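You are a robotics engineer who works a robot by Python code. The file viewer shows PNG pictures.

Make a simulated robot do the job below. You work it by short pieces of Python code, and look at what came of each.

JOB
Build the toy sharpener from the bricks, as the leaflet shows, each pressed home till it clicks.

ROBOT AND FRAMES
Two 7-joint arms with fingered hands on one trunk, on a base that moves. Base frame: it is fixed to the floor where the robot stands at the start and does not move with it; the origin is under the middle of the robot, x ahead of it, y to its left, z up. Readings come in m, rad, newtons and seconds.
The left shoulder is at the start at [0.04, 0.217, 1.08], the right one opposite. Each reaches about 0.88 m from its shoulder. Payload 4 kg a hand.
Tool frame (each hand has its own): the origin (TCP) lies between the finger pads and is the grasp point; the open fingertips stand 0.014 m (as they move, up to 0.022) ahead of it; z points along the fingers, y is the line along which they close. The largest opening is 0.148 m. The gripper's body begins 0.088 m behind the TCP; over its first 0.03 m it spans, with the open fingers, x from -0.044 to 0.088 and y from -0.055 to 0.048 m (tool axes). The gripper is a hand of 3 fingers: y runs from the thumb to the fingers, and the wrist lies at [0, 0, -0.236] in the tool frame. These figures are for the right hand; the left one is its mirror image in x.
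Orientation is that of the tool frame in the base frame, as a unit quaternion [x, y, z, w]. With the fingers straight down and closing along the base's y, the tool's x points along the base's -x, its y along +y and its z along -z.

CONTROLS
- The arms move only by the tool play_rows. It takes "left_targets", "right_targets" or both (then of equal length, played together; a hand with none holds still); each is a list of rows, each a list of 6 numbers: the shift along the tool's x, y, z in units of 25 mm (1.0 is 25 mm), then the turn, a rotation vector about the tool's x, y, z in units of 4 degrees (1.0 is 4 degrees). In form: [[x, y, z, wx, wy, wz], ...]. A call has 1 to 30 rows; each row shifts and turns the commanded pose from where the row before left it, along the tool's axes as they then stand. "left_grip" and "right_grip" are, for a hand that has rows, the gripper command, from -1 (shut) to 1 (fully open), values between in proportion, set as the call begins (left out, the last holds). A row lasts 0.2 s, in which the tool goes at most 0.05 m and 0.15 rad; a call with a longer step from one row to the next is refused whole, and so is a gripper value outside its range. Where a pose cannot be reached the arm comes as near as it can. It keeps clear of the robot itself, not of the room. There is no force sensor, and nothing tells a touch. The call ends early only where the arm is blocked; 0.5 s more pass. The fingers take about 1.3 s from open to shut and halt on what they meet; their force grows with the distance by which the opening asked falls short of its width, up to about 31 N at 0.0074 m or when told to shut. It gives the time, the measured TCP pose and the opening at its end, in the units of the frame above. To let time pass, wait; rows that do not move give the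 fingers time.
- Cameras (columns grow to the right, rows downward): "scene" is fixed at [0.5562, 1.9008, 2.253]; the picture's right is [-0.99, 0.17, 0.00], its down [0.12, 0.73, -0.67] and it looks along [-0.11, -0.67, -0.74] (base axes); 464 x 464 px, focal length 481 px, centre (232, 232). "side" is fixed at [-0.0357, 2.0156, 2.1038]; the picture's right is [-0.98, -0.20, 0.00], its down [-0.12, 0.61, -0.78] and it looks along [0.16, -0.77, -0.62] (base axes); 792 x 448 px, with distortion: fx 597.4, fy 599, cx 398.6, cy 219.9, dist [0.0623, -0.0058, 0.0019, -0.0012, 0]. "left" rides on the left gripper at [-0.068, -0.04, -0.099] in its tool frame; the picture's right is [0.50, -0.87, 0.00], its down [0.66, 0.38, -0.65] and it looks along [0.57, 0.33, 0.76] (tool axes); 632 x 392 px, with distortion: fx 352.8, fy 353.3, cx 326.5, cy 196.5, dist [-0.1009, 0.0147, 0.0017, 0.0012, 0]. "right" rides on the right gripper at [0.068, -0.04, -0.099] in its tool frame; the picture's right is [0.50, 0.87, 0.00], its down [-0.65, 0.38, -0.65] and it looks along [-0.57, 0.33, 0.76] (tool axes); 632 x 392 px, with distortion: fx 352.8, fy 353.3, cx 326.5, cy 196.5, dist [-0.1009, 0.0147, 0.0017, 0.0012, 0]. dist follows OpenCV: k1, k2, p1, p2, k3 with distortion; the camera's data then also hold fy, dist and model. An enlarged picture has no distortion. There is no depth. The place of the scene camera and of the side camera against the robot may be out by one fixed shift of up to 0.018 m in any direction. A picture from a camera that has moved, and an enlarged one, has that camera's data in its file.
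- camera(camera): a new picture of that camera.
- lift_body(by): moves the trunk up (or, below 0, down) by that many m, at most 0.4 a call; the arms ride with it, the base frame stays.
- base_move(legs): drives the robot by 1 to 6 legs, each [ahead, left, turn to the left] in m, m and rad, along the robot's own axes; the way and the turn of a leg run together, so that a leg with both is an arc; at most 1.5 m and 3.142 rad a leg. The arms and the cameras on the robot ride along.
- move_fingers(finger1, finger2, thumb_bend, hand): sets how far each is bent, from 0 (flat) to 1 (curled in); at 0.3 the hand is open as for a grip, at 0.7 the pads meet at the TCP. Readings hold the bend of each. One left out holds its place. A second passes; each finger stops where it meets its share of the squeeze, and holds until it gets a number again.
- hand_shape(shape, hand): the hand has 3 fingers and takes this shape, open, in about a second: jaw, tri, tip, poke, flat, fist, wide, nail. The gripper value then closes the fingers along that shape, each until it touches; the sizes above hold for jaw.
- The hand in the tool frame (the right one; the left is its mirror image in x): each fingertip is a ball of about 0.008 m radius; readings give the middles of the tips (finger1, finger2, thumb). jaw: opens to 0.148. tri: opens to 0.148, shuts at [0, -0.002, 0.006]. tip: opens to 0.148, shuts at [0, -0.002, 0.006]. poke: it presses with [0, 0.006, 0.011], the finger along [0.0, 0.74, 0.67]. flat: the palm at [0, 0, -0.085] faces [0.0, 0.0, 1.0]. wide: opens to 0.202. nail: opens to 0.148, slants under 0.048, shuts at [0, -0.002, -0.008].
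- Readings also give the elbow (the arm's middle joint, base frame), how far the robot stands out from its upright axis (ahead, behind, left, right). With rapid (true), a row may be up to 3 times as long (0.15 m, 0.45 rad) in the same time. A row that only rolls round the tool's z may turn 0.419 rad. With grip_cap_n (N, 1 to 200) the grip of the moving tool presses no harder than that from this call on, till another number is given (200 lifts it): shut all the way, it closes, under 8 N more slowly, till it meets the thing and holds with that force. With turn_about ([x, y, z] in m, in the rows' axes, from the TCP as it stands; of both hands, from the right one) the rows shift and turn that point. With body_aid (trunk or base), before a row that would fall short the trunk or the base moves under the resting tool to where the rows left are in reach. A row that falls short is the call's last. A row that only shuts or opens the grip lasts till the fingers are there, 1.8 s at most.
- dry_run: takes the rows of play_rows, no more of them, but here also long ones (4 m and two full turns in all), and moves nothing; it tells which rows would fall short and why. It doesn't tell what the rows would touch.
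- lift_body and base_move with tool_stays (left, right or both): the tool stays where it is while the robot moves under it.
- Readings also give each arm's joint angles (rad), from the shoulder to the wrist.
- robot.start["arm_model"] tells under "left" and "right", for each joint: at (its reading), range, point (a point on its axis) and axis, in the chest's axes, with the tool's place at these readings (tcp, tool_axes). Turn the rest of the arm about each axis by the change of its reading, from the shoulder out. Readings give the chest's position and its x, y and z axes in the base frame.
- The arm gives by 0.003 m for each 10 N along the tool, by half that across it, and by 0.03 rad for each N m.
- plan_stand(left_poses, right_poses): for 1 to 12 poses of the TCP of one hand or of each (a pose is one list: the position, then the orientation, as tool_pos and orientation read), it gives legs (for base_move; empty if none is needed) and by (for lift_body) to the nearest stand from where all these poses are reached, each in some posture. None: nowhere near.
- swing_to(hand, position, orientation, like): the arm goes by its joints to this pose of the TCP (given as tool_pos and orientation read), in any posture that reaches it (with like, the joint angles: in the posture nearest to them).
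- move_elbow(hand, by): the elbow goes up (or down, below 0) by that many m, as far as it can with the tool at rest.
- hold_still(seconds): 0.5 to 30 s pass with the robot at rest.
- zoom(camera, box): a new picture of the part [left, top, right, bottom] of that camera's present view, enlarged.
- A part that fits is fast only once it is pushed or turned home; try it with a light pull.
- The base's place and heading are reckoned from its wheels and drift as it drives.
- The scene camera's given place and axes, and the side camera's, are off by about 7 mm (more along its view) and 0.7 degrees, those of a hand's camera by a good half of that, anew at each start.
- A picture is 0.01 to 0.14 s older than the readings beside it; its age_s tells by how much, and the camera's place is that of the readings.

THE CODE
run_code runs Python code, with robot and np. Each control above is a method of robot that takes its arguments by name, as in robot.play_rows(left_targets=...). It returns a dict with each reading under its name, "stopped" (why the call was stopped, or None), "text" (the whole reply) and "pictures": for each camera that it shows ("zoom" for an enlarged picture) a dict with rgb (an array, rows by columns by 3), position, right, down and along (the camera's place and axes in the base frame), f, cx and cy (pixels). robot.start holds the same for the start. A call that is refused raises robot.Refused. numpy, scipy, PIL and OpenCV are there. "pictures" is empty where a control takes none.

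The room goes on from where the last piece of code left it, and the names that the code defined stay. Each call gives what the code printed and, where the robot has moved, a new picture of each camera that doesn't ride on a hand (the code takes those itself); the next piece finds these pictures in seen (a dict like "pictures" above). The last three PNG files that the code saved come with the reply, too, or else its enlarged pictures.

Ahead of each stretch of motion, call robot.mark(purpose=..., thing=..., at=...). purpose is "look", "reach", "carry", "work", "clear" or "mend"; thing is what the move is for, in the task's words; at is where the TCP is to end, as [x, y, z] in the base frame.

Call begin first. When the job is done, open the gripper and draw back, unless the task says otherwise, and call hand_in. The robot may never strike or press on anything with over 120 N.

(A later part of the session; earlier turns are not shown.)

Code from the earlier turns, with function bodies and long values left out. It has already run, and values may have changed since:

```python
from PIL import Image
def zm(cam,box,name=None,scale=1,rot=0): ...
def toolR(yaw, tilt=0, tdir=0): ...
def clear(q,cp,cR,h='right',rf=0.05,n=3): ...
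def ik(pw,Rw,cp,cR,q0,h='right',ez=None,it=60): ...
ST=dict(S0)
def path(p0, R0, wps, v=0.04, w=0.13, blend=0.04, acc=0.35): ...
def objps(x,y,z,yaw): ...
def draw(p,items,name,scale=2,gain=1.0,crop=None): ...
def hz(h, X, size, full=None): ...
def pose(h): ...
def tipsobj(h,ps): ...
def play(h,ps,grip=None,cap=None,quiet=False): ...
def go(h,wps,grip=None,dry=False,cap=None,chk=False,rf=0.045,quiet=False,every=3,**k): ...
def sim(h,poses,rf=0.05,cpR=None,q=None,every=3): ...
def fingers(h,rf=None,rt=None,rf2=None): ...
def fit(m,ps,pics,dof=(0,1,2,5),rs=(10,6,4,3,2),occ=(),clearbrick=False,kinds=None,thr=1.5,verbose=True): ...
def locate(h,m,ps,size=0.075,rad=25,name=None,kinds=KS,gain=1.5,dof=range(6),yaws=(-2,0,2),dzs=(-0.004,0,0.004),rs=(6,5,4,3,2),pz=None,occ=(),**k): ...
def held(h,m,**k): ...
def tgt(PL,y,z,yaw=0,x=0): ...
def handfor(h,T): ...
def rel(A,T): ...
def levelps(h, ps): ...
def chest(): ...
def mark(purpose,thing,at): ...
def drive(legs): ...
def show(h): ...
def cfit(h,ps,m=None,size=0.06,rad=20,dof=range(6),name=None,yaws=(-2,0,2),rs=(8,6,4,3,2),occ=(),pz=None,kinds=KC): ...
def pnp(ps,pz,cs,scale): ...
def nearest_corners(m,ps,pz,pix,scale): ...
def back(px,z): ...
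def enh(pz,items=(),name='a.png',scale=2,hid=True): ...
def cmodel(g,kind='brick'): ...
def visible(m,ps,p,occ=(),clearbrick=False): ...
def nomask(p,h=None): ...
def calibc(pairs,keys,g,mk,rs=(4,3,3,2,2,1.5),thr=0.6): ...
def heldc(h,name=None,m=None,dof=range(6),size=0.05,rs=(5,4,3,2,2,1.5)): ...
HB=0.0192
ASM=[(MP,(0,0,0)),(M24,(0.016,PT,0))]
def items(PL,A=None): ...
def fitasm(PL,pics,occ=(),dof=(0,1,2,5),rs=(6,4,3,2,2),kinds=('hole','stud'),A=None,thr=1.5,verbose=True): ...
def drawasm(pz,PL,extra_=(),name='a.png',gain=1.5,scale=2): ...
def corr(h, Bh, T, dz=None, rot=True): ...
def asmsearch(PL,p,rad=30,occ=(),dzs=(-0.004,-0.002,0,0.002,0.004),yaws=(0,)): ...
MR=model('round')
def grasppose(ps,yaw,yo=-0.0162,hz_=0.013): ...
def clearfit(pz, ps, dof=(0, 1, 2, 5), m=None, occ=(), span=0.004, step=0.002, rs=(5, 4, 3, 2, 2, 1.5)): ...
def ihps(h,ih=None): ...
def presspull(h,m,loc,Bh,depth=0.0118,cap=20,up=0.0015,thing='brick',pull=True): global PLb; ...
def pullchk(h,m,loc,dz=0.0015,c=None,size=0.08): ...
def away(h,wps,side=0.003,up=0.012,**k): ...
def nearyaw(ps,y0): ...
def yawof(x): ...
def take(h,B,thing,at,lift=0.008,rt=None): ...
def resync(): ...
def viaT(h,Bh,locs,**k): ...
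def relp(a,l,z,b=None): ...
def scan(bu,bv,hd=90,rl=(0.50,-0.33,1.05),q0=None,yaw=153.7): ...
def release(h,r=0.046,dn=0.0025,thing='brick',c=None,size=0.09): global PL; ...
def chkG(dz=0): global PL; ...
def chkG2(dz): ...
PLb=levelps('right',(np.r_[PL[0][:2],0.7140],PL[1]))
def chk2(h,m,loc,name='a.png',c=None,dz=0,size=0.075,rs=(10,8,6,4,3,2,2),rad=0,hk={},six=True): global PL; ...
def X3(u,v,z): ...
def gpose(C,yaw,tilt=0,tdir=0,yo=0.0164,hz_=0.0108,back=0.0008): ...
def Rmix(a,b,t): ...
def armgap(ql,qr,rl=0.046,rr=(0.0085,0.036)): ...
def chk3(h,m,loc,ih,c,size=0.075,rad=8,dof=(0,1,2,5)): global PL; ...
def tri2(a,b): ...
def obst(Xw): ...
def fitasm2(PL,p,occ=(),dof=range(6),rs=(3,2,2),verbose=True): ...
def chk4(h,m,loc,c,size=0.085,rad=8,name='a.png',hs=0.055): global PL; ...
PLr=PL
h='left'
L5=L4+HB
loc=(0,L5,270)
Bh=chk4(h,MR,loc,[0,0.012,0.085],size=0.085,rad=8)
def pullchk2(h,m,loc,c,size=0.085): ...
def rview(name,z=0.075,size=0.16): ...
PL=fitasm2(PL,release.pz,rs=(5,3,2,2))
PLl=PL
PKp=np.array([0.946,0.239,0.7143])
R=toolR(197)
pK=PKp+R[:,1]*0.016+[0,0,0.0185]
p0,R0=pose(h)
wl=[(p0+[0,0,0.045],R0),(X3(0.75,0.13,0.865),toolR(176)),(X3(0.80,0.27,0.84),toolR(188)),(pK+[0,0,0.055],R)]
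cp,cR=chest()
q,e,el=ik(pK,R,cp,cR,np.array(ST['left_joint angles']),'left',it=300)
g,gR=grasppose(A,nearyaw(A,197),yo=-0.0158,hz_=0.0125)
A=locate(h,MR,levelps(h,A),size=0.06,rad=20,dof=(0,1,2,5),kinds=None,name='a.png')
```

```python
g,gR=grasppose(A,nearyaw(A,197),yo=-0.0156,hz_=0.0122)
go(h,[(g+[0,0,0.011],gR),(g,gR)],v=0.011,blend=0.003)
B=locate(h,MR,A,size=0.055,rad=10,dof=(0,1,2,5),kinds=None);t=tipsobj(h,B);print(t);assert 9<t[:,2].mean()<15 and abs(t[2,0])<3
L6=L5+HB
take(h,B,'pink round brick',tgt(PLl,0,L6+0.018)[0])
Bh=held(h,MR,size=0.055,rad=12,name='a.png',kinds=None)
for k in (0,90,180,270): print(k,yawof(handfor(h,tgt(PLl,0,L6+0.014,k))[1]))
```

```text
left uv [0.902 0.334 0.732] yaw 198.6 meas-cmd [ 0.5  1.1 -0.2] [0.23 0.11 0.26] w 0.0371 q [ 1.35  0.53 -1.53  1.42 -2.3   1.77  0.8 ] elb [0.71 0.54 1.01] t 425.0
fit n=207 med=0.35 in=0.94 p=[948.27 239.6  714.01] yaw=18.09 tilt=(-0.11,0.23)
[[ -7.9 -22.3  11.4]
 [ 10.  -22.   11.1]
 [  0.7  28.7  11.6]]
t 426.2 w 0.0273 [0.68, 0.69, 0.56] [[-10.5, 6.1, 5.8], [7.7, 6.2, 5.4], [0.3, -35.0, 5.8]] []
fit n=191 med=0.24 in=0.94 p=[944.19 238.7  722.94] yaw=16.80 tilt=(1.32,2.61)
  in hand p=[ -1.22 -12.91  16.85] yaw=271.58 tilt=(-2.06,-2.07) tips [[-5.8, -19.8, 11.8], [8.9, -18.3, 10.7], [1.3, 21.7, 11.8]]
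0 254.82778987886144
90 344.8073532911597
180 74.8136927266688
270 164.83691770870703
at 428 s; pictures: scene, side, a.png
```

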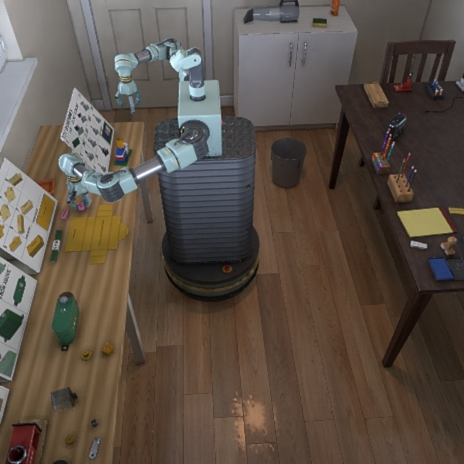

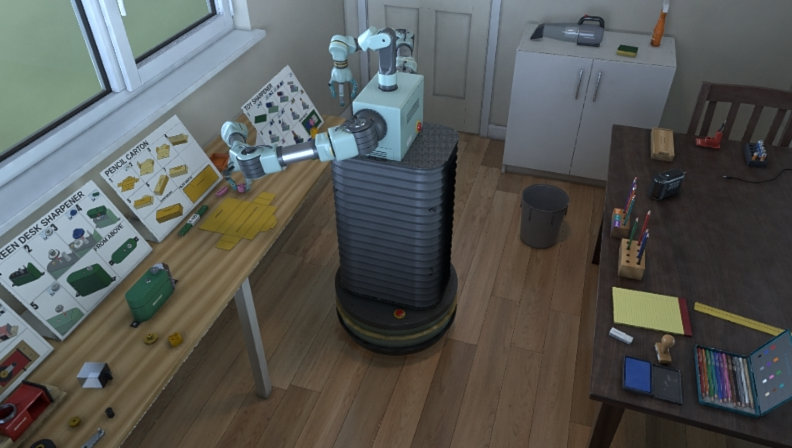

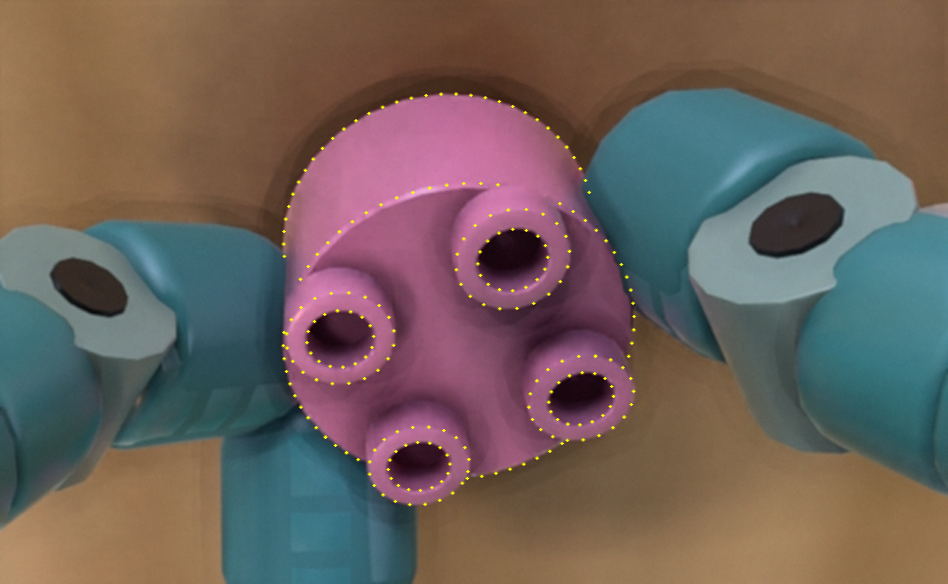

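```python
PL=levelps(h,(PLl[0]-[0,0,0.001],PLl[1]));p0,R0=pose(h);gh,Rh=handfor(h,tgt(PL,0,L6+0.022,270))
wl=[(p0+[-0.008,0,0.045],R0),(X3(0.795,0.265,0.845),Rmix(R0,Rh,0.4)),(X3(0.748,0.11,0.872),Rh),(gh,Rh)]
sim(h,path(p0,R0,wl,v=0.042,blend=0.03),(0.0085,0.036),every=3)
go(h,wl,v=0.042,blend=0.03)
loc=(0,L6,270)
Bh=chk4(h,MR,loc,[0,0.012,0.10],size=0.095,rad=25)
```

```text
0 [0.899 0.333 0.753] [ 1.38  0.54 -1.53  1.44 -2.29  1.8   0.79] 0.0 [0.71 0.53 1.02] [(0.024, 'table', 'Ftip'), (0.097, 'leaf2', 'Tdist'), (0.122, 'leaf', 'Froot')]
3 [0.839 0.295 0.818] [ 1.49  0.56 -1.53  1.75 -2.27  1.93  0.88] 0.0 [0.71 0.54 1.05] [(0.089, 'table', 'Ftip'), (0.107, 'leaf', 'Fknuck'), (0.179, 'leaf2', 'Ttip')]
6 [0.778 0.21  0.855] [ 1.56  0.38 -1.52  1.9  -2.26  2.01  0.94] 0.0 [0.73 0.48 1.08] [(0.086, 'leaf', 'Ttip'), (0.125, 'table', 'Ftip'), (0.149, 'rib', 'Tknuck')]
9 [0.748 0.098 0.87 ] [ 1.6   0.07 -1.52  1.77 -2.24  2.02  0.89] 0.0 [0.75 0.37 1.09] [(0.087, 'model', 'Fdist'), (0.102, 'leaf', 'Ttip'), (0.104, 'rib', 'Ttip')]
12 [ 0.745 -0.008  0.863] [ 1.6  -0.22 -1.54  1.42 -2.24  1.99  0.84] 0.0 [0.73 0.27 1.09] [(0.02, 'model', 'Ftip'), (0.101, 'leaf', 'Ttip'), (0.129, 'rib', 'Ttip')]
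13 [ 0.745 -0.022  0.862] [ 1.6  -0.26 -1.54  1.37 -2.24  1.99  0.83] 0.0 [0.73 0.25 1.09] [(0.019, 'model', 'Ftip'), (0.101, 'leaf', 'Ttip'), (0.133, 'table', 'Ftip')]
worst (0.019, 'model', 'Ftip', 13)
left uv [ 0.747 -0.021  0.863] yaw 164.9 meas-cmd [2.  0.2 1.1] [0.23 0.13 0.07] w 0.0294 q [ 1.58 -0.26 -1.52  1.38 -2.28  2.02  0.82] elb [0.72 0.26 1.09] t 431.1
  in hand p=[ -1.27 -13.92  16.97] yaw=271.77 tilt=(-1.95,-2.31) tips [[-5.4, -19.8, 11.2], [10.1, -18.3, 10.9], [1.3, 20.7, 12.0]]
asm2 n=[(0, 313), (7, 17), (8, 137), (9, 1), (11, 72)] med=0.31 in=0.87 p=[ 751.67 -104.29  713.6 ] yaw=73.34 tilt=(-0.53,0.67)
off [ 0.52  2.39 24.2 ] mm, turn [-0.92  0.33 -0.2 ] deg meas-cmd [2.  0.2 1.1]
at 431 s; pictures: scene, side, a.png
```

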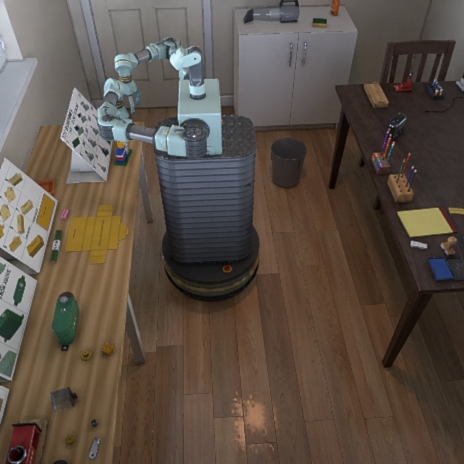

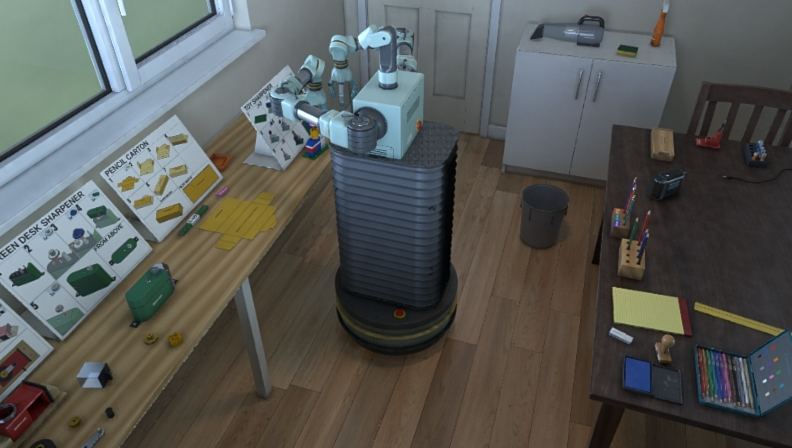

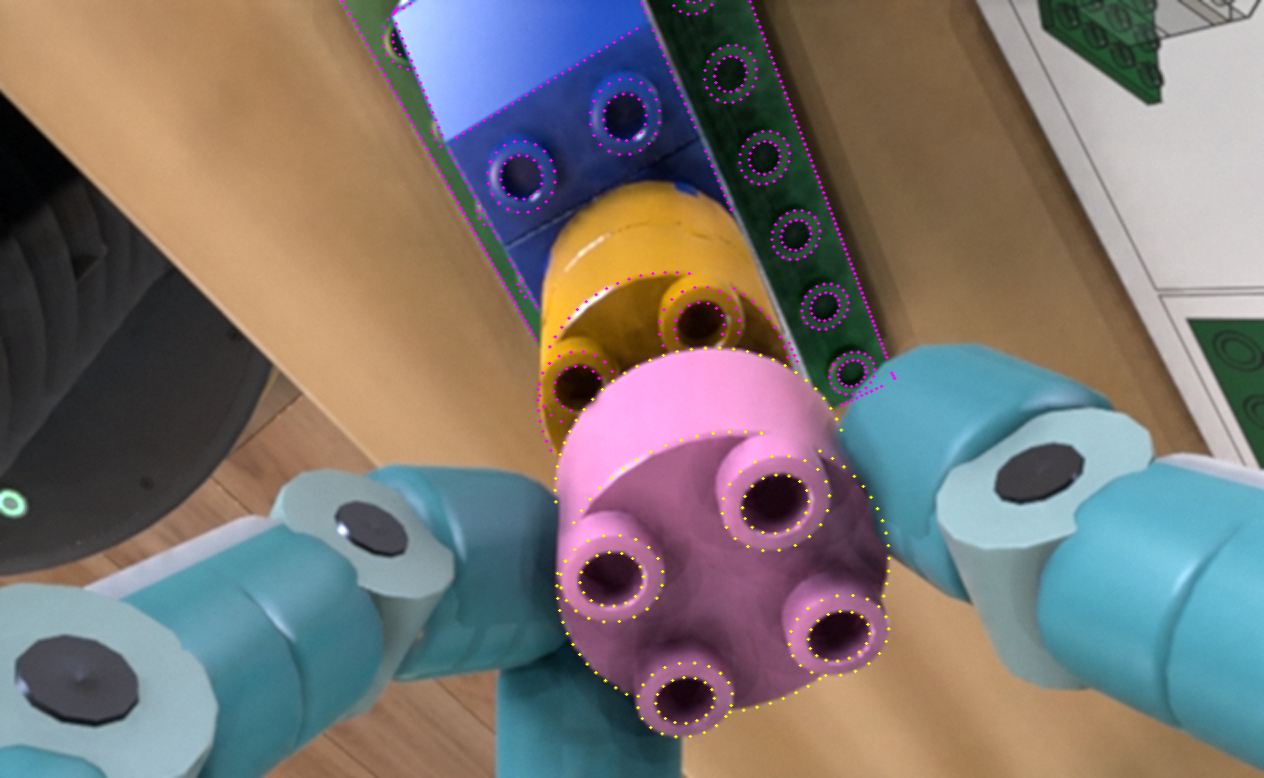

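```python
viaT(h,Bh,[(0,L6+0.0072,270)],v=0.009)
Bh=chk4(h,MR,loc,[0,0.012,0.10],size=0.09,rad=10)
```

```text
left uv [ 0.744 -0.018  0.845] yaw 164.9 meas-cmd [1.4 2.2 0.1] [ 0.51 -0.03 -0.15] w 0.0296 q [ 1.55 -0.25 -1.54  1.42 -2.31  1.99  0.87] elb [0.73 0.26 1.08] t 432.5
  in hand p=[ -1.28 -14.24  16.98] yaw=271.75 tilt=(-1.91,-2.44) tips [[-5.4, -20.1, 11.2], [10.1, -18.6, 10.9], [1.8, 21.4, 12.2]]
asm2 n=[(0, 309), (7, 17), (8, 147), (11, 23)] med=0.29 in=0.85 p=[ 752.19 -104.66  714.93] yaw=73.45 tilt=(-0.43,0.71)
off [-0.1  -0.48  5.88] mm, turn [-0.05  0.11 -0.08] deg meas-cmd [1.4 2.2 0.1]
at 433 s; pictures: scene, side, a.png
```

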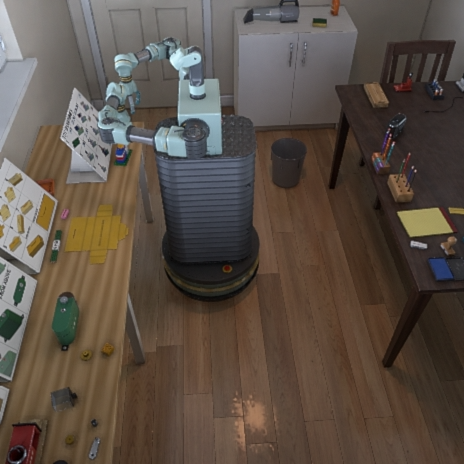

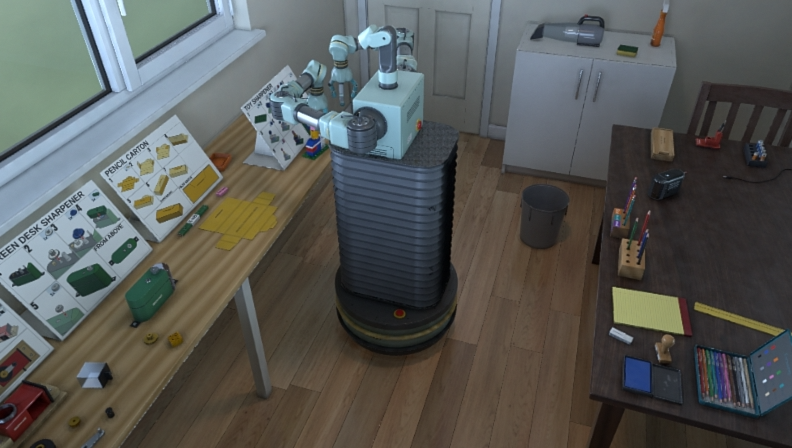

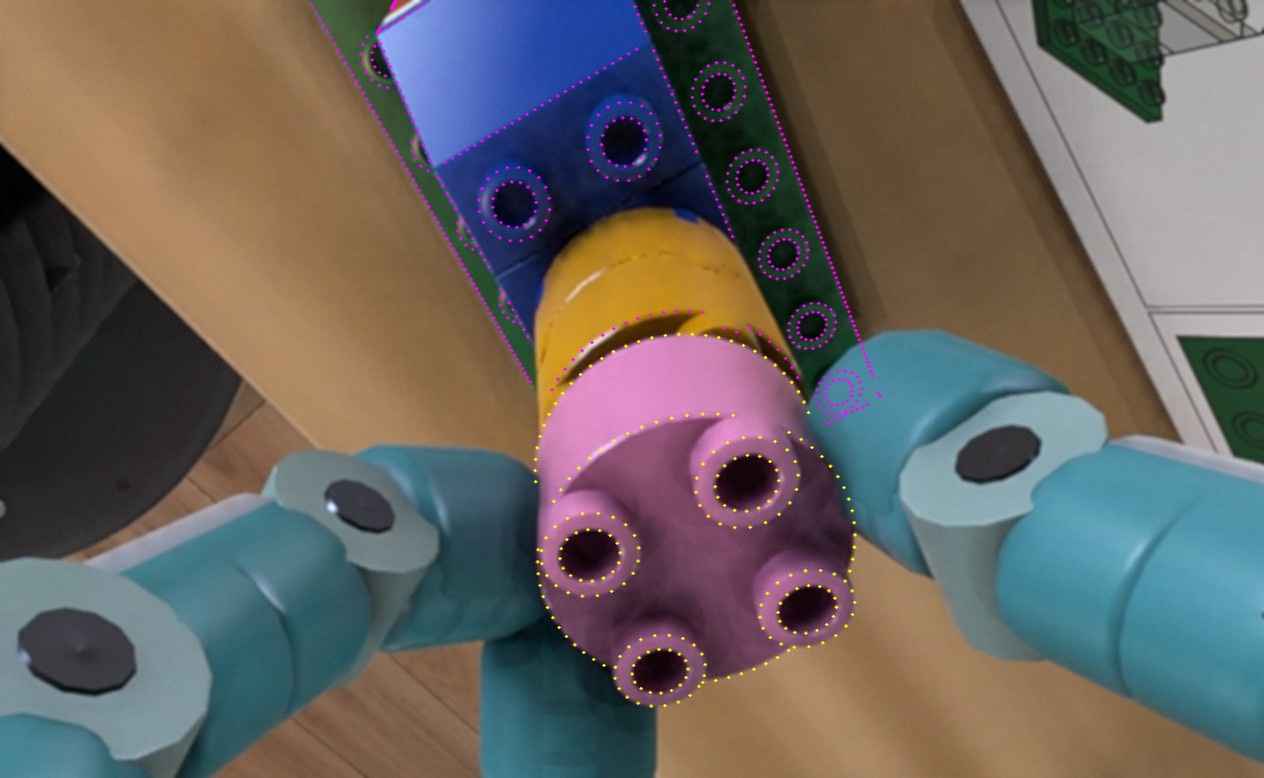

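```python
play(h,[corr(h,Bh,tgt(PL,0,L6+dz,270)) for dz in(0.0050,0.0039,0.0028)])
Bh=chk4(h,MR,loc,[0,0.012,0.10],size=0.09,rad=8)
```

```text
left uv [ 0.742 -0.019  0.842] yaw 165.0 meas-cmd [-0.2  2.4  0.2] [ 0.46  0.01 -0.07] w 0.0298 q [ 1.54 -0.24 -1.55  1.42 -2.31  1.99  0.87] elb [0.73 0.26 1.08] t 433.3
  in hand p=[ -1.27 -14.32  16.8 ] yaw=271.60 tilt=(-1.73,-2.64) tips [[-5.5, -20.2, 10.9], [10.0, -18.8, 10.7], [1.8, 21.3, 12.1]]
asm2 n=[(0, 310), (7, 17), (8, 149), (11, 17)] med=0.34 in=0.87 p=[ 751.93 -104.95  714.22] yaw=73.66 tilt=(-0.28,0.76)
off [-0.14 -0.    3.69] mm, turn [-0.07  0.26 -0.06] deg meas-cmd [-0.2  2.4  0.2]
at 433 s; pictures: scene, side, a.png
```

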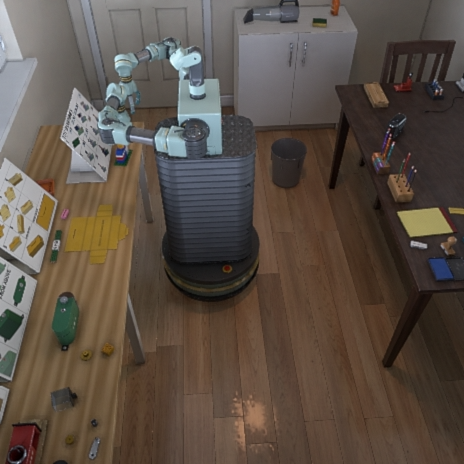

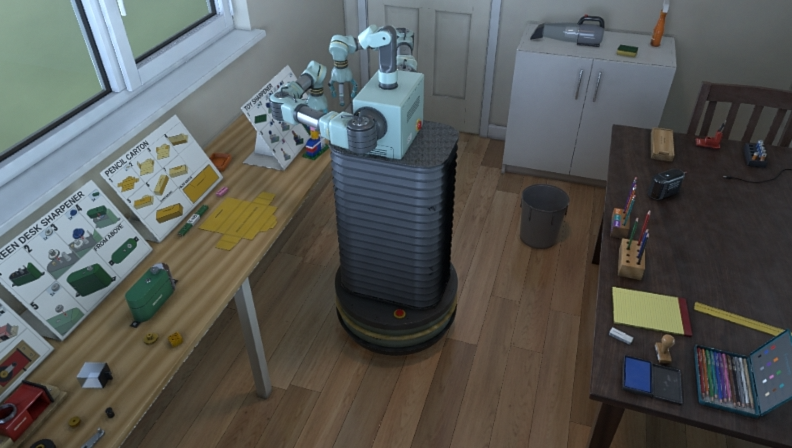

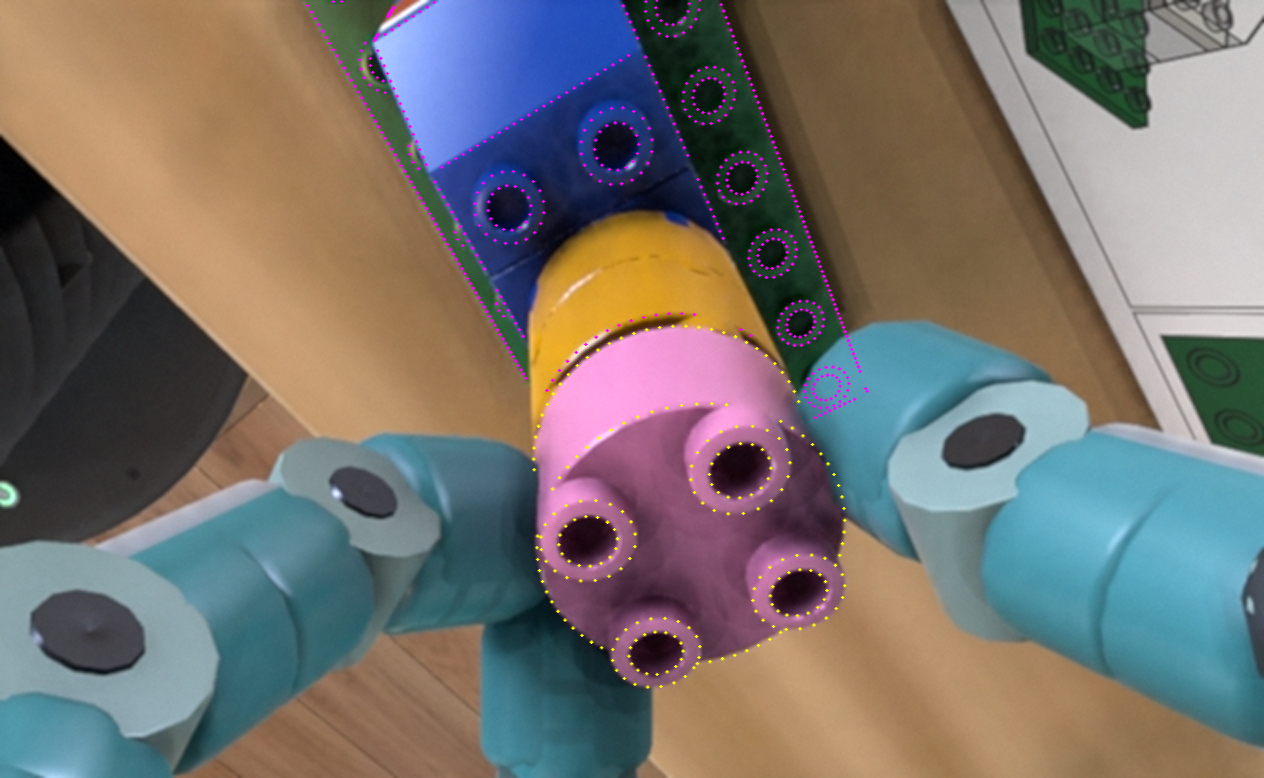

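```python
presspull(h,MR,loc,Bh,depth=0.0125,thing='pink round brick')
P=pullchk2(h,MR,loc,[0,0.012,0.10],size=0.09)
rview('b.png',z=0.085,size=0.17)
zm('side',[298,125,338,160],'c.png',1.5);
```

```text
pressed: meas-cmd [1.2 1.5 8.1] [0.7, 0.71, 0.55]
left uv [ 0.744 -0.019  0.84 ] yaw 165.1 meas-cmd [1.4 2.1 0.4] [ 0.18 -0.19  0.01] w 0.0293 q [ 1.54 -0.24 -1.55  1.42 -2.32  1.97  0.88] elb [0.72 0.26 1.07] t 435.9
  in hand p=[ -2.2  -12.86  16.01] yaw=273.32 tilt=(-1.64,-3.60) tips [[-2.5, -21.1, 9.6], [8.8, -17.5, 11.4], [1.7, 20.4, 11.5]]
asm2 n=[(0, 314), (7, 17), (8, 151)] med=0.30 in=0.85 p=[ 749.54 -103.03  716.  ] yaw=72.18 tilt=(0.21,0.40)
fit n=182 med=0.37 in=0.82  off [-0.19  0.2   0.46] mm, turn [-0.47  0.1  -0.26] deg plate rose by 1.78 mm
at 436 s; pictures: scene, side, a.png, b.png, c.png
```

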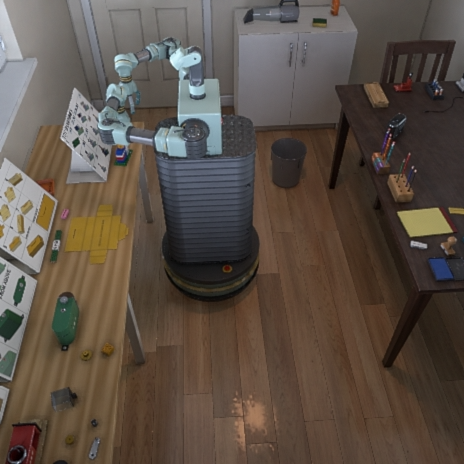

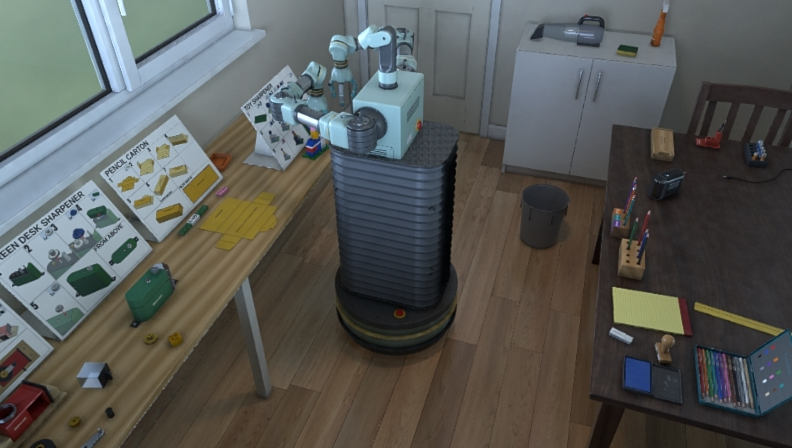

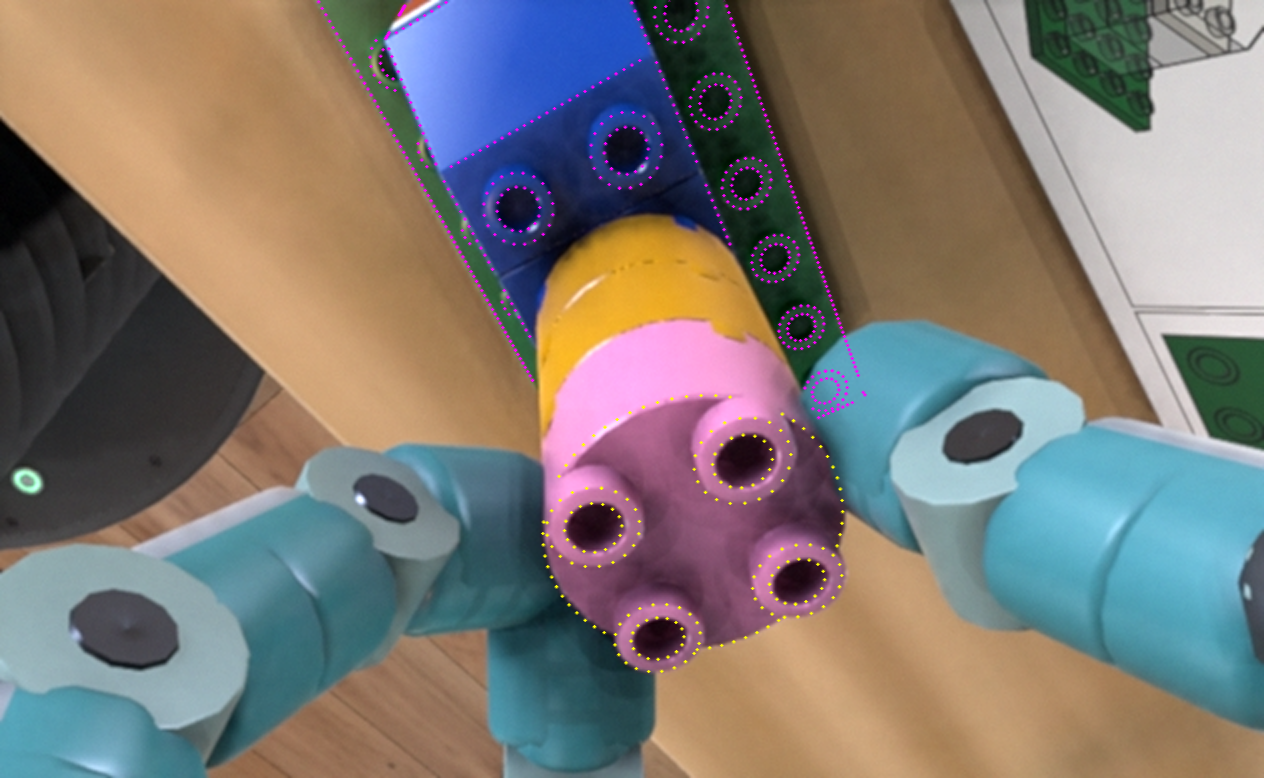

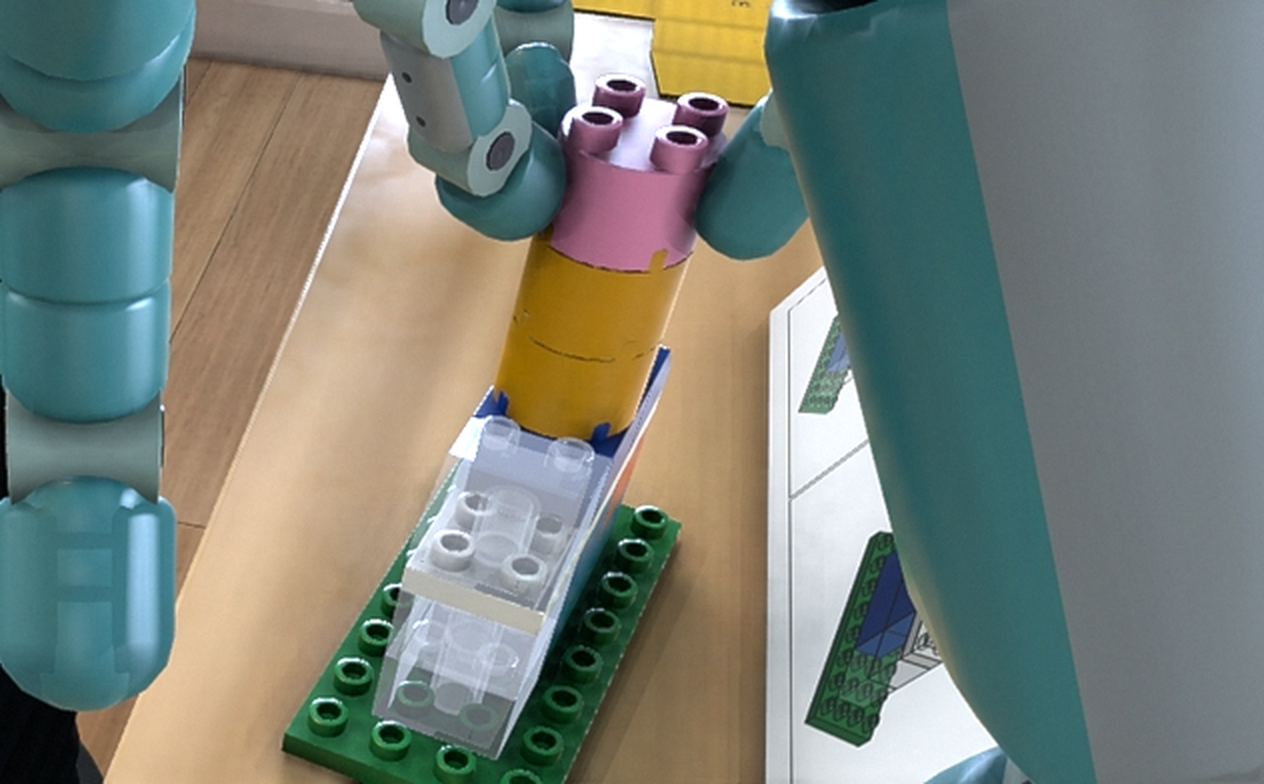

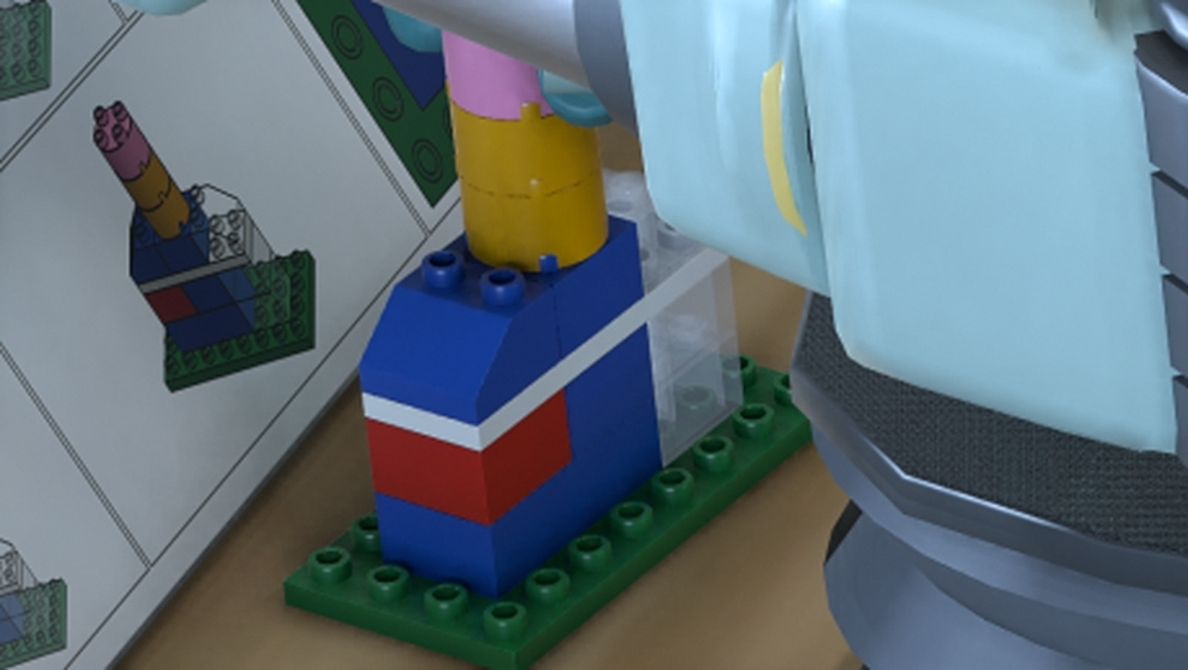

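```python
ASM.append((MR,loc));NT=3
release(h,thing='pink round brick',c=[0,0.012,0.10],dn=0.002)
PL=fitasm2(PL,release.pz,rs=(5,3,2,2));drawasm(release.pz,PL,name='a.png')
T=tgt(PL,*loc);B=locate(h,MR,T,size=0.055,rad=0,kinds=None,verbose=False);print(fit.txt,rel(B,T))
rview('b.png',z=0.10,size=0.07)
zm('side',[304,124,324,142],'c.png',1.5);
```

```text
t 438.5 w 0.0761 [0.49, 0.5, 0.49] [[-0.0398, 0.0224, 0.0054], [0.0393, 0.0228, 0.0065], [-0.0002, -0.0474, 0.0066]] []
asm n=[(0, 213), (8, 67), (12, 135)] med=0.61 in=0.68 p=[ 749.78 -102.6   715.49] yaw=71.70 tilt=(0.04,0.21)
[ 0.7565 -0.021   0.7155]
asm2 n=[(0, 372), (7, 17), (8, 148), (12, 184)] med=0.34 in=0.87 p=[ 750.32 -103.1   715.47] yaw=71.89 tilt=(-0.22,0.47)
fit n=207 med=0.40 in=0.83  off [-0.32 -0.05  0.42] mm, turn [-0.25  0.11 -0.2 ] deg
at 438 s; pictures: scene, side, a.png, b.png, c.png
```

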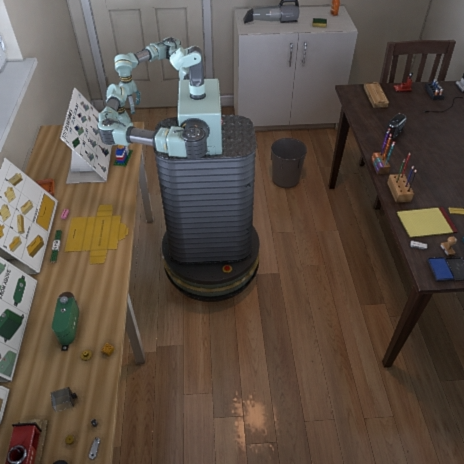

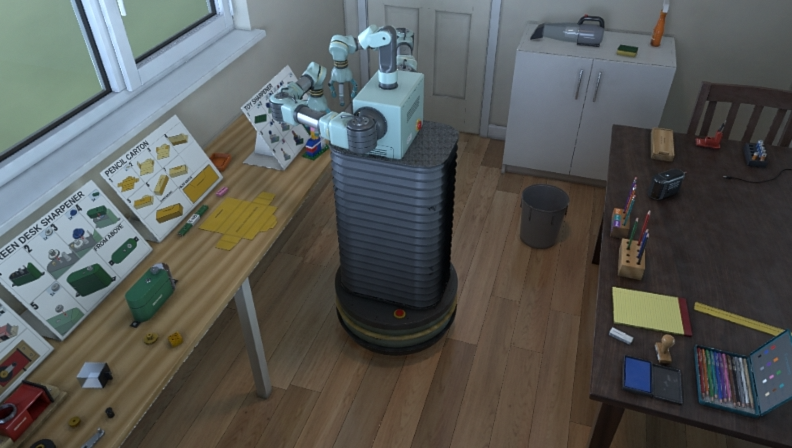

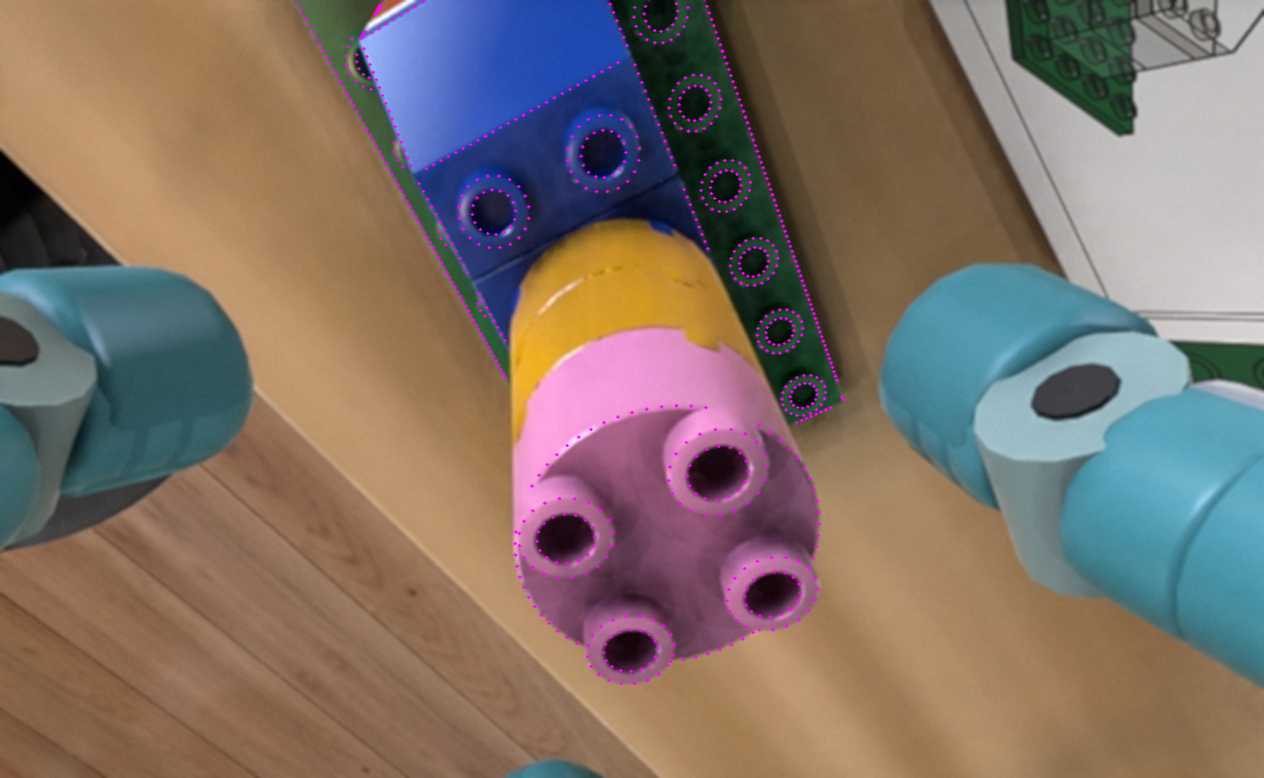

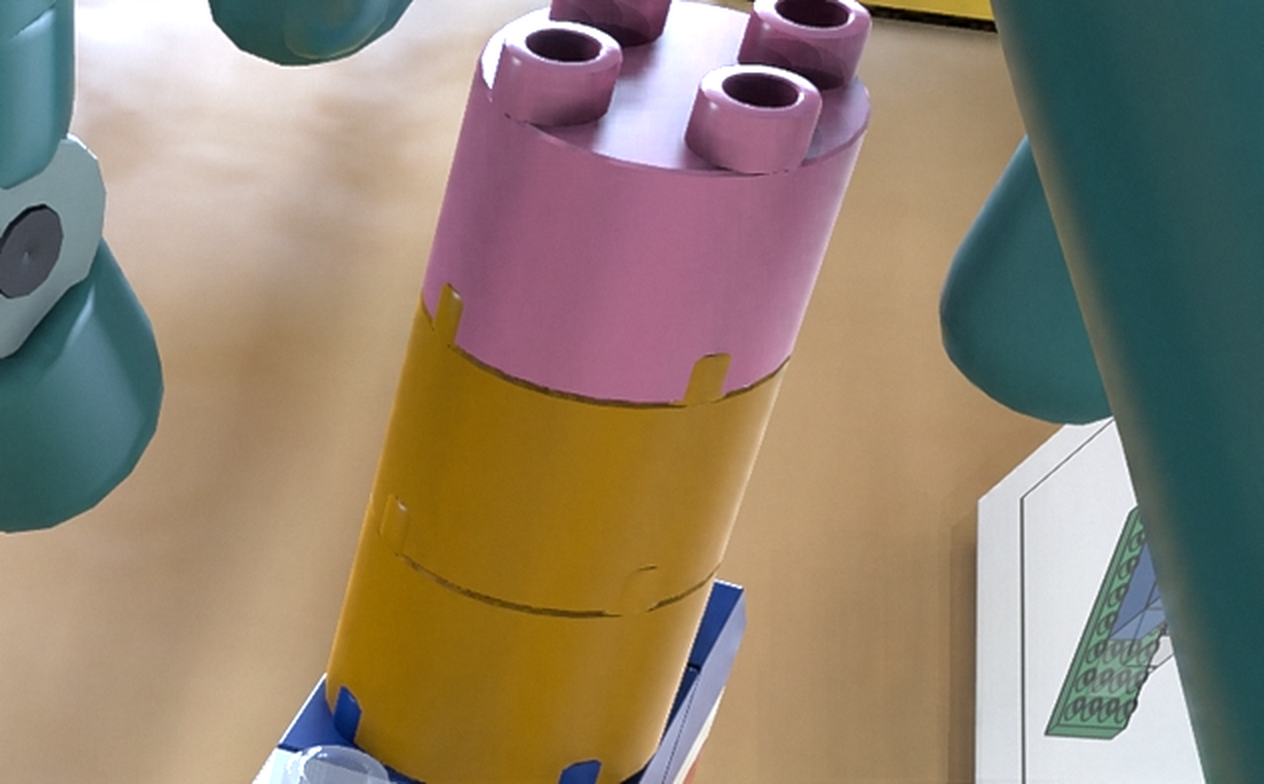

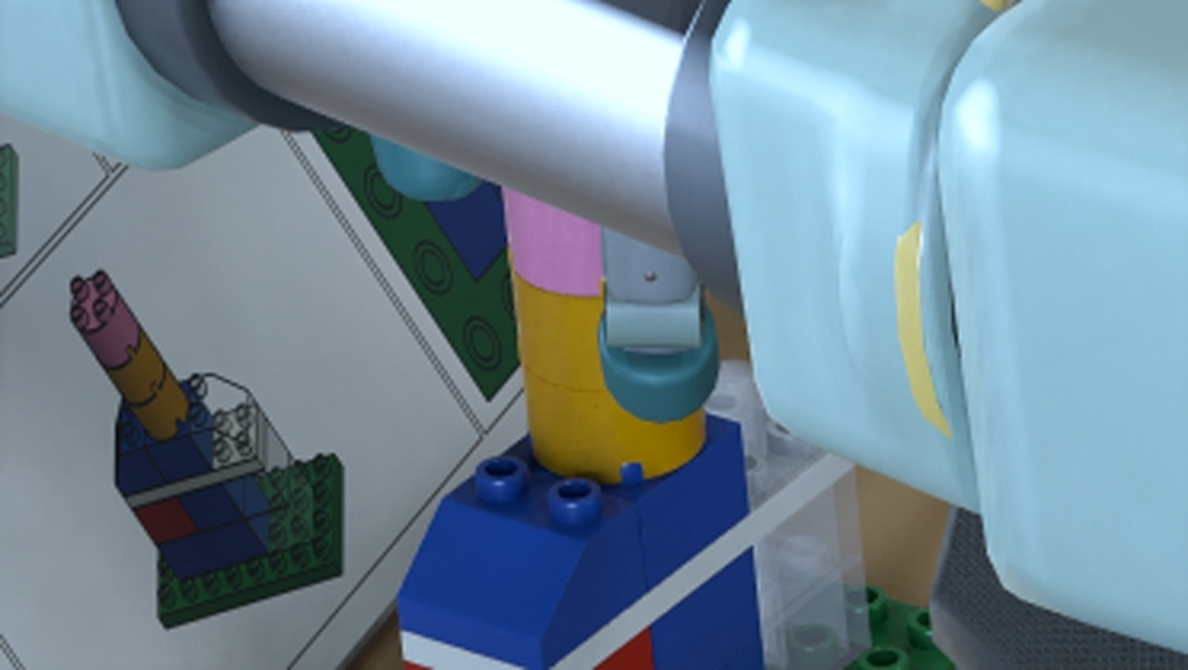

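```python
p0,R0=pose(h);END=X3(0.69,0.29,0.90)
mark('clear','pink round brick',END)
wl=[(p0+[0,0,0.05],R0),(END,toolR(180))]
sim(h,path(p0,R0,wl,v=0.042,blend=0.022),0.046,every=2)
go(h,wl,v=0.042,blend=0.022)
zm('side',[296,122,340,164],'a.png',1.5)
zm('scene',[102,134,140,172],'b.png',2)
zm('side',[236,60,330,175],'c.png',2);
print(ST['left_width'],ST['right_width'])
```

```text
0 [ 0.743 -0.021  0.852] [ 1.55 -0.24 -1.54  1.41 -2.3   1.98  0.86] 0.0 [0.73 0.25 1.08] [(0.008, 'model', 'Ttip'), (0.089, 'leaf', 'Ttip'), (0.121, 'table', 'Ftip')]
2 [0.738 0.011 0.889] [ 1.61 -0.16 -1.49  1.54 -2.26  2.05  0.9 ] 0.0 [0.74 0.29 1.1 ] [(0.032, 'model', 'Ttip'), (0.112, 'leaf', 'Ttip'), (0.129, 'rib', 'Ttip')]
4 [0.724 0.09  0.892] [ 1.59  0.06 -1.45  1.83 -2.26  2.09  1.02] 0.0 [0.75 0.36 1.1 ] [(0.07, 'model', 'Ftip'), (0.125, 'leaf', 'Ttip'), (0.127, 'rib', 'Ttip')]
6 [0.711 0.169 0.895] [ 1.58  0.27 -1.41  2.06 -2.24  2.13  1.08] 0.0 [0.74 0.44 1.09] [(0.136, 'model', 'Fdist'), (0.139, 'leaf', 'Ttip'), (0.165, 'table', 'Ftip')]
8 [0.697 0.248 0.898] [ 1.56  0.5  -1.37  2.24 -2.21  2.15  1.09] 0.0 [0.72 0.52 1.09] [(0.169, 'table', 'Ftip'), (0.178, 'leaf', 'Ttip'), (0.208, 'model', 'Fdist')]
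10 [0.69 0.29 0.9 ] [ 1.56  0.63 -1.35  2.31 -2.18  2.15  1.07] 0.0 [0.7  0.57 1.09] [(0.171, 'table', 'Ftip'), (0.208, 'leaf', 'Ttip'), (0.244, 'model', 'Fdist')]
worst (0.008, 'model', 'Ttip', 0)
left uv [0.688 0.292 0.901] yaw 180.1 meas-cmd [-1.5  2.3  1.2] [-0.09 -0.24  0.12] w 0.0756 q [ 1.56  0.63 -1.34  2.33 -2.18  2.17  1.08] elb [0.7  0.57 1.09] t 441.2
0.0756 0.0757
at 441 s; pictures: scene, side, a.png, b.png, c.png
```

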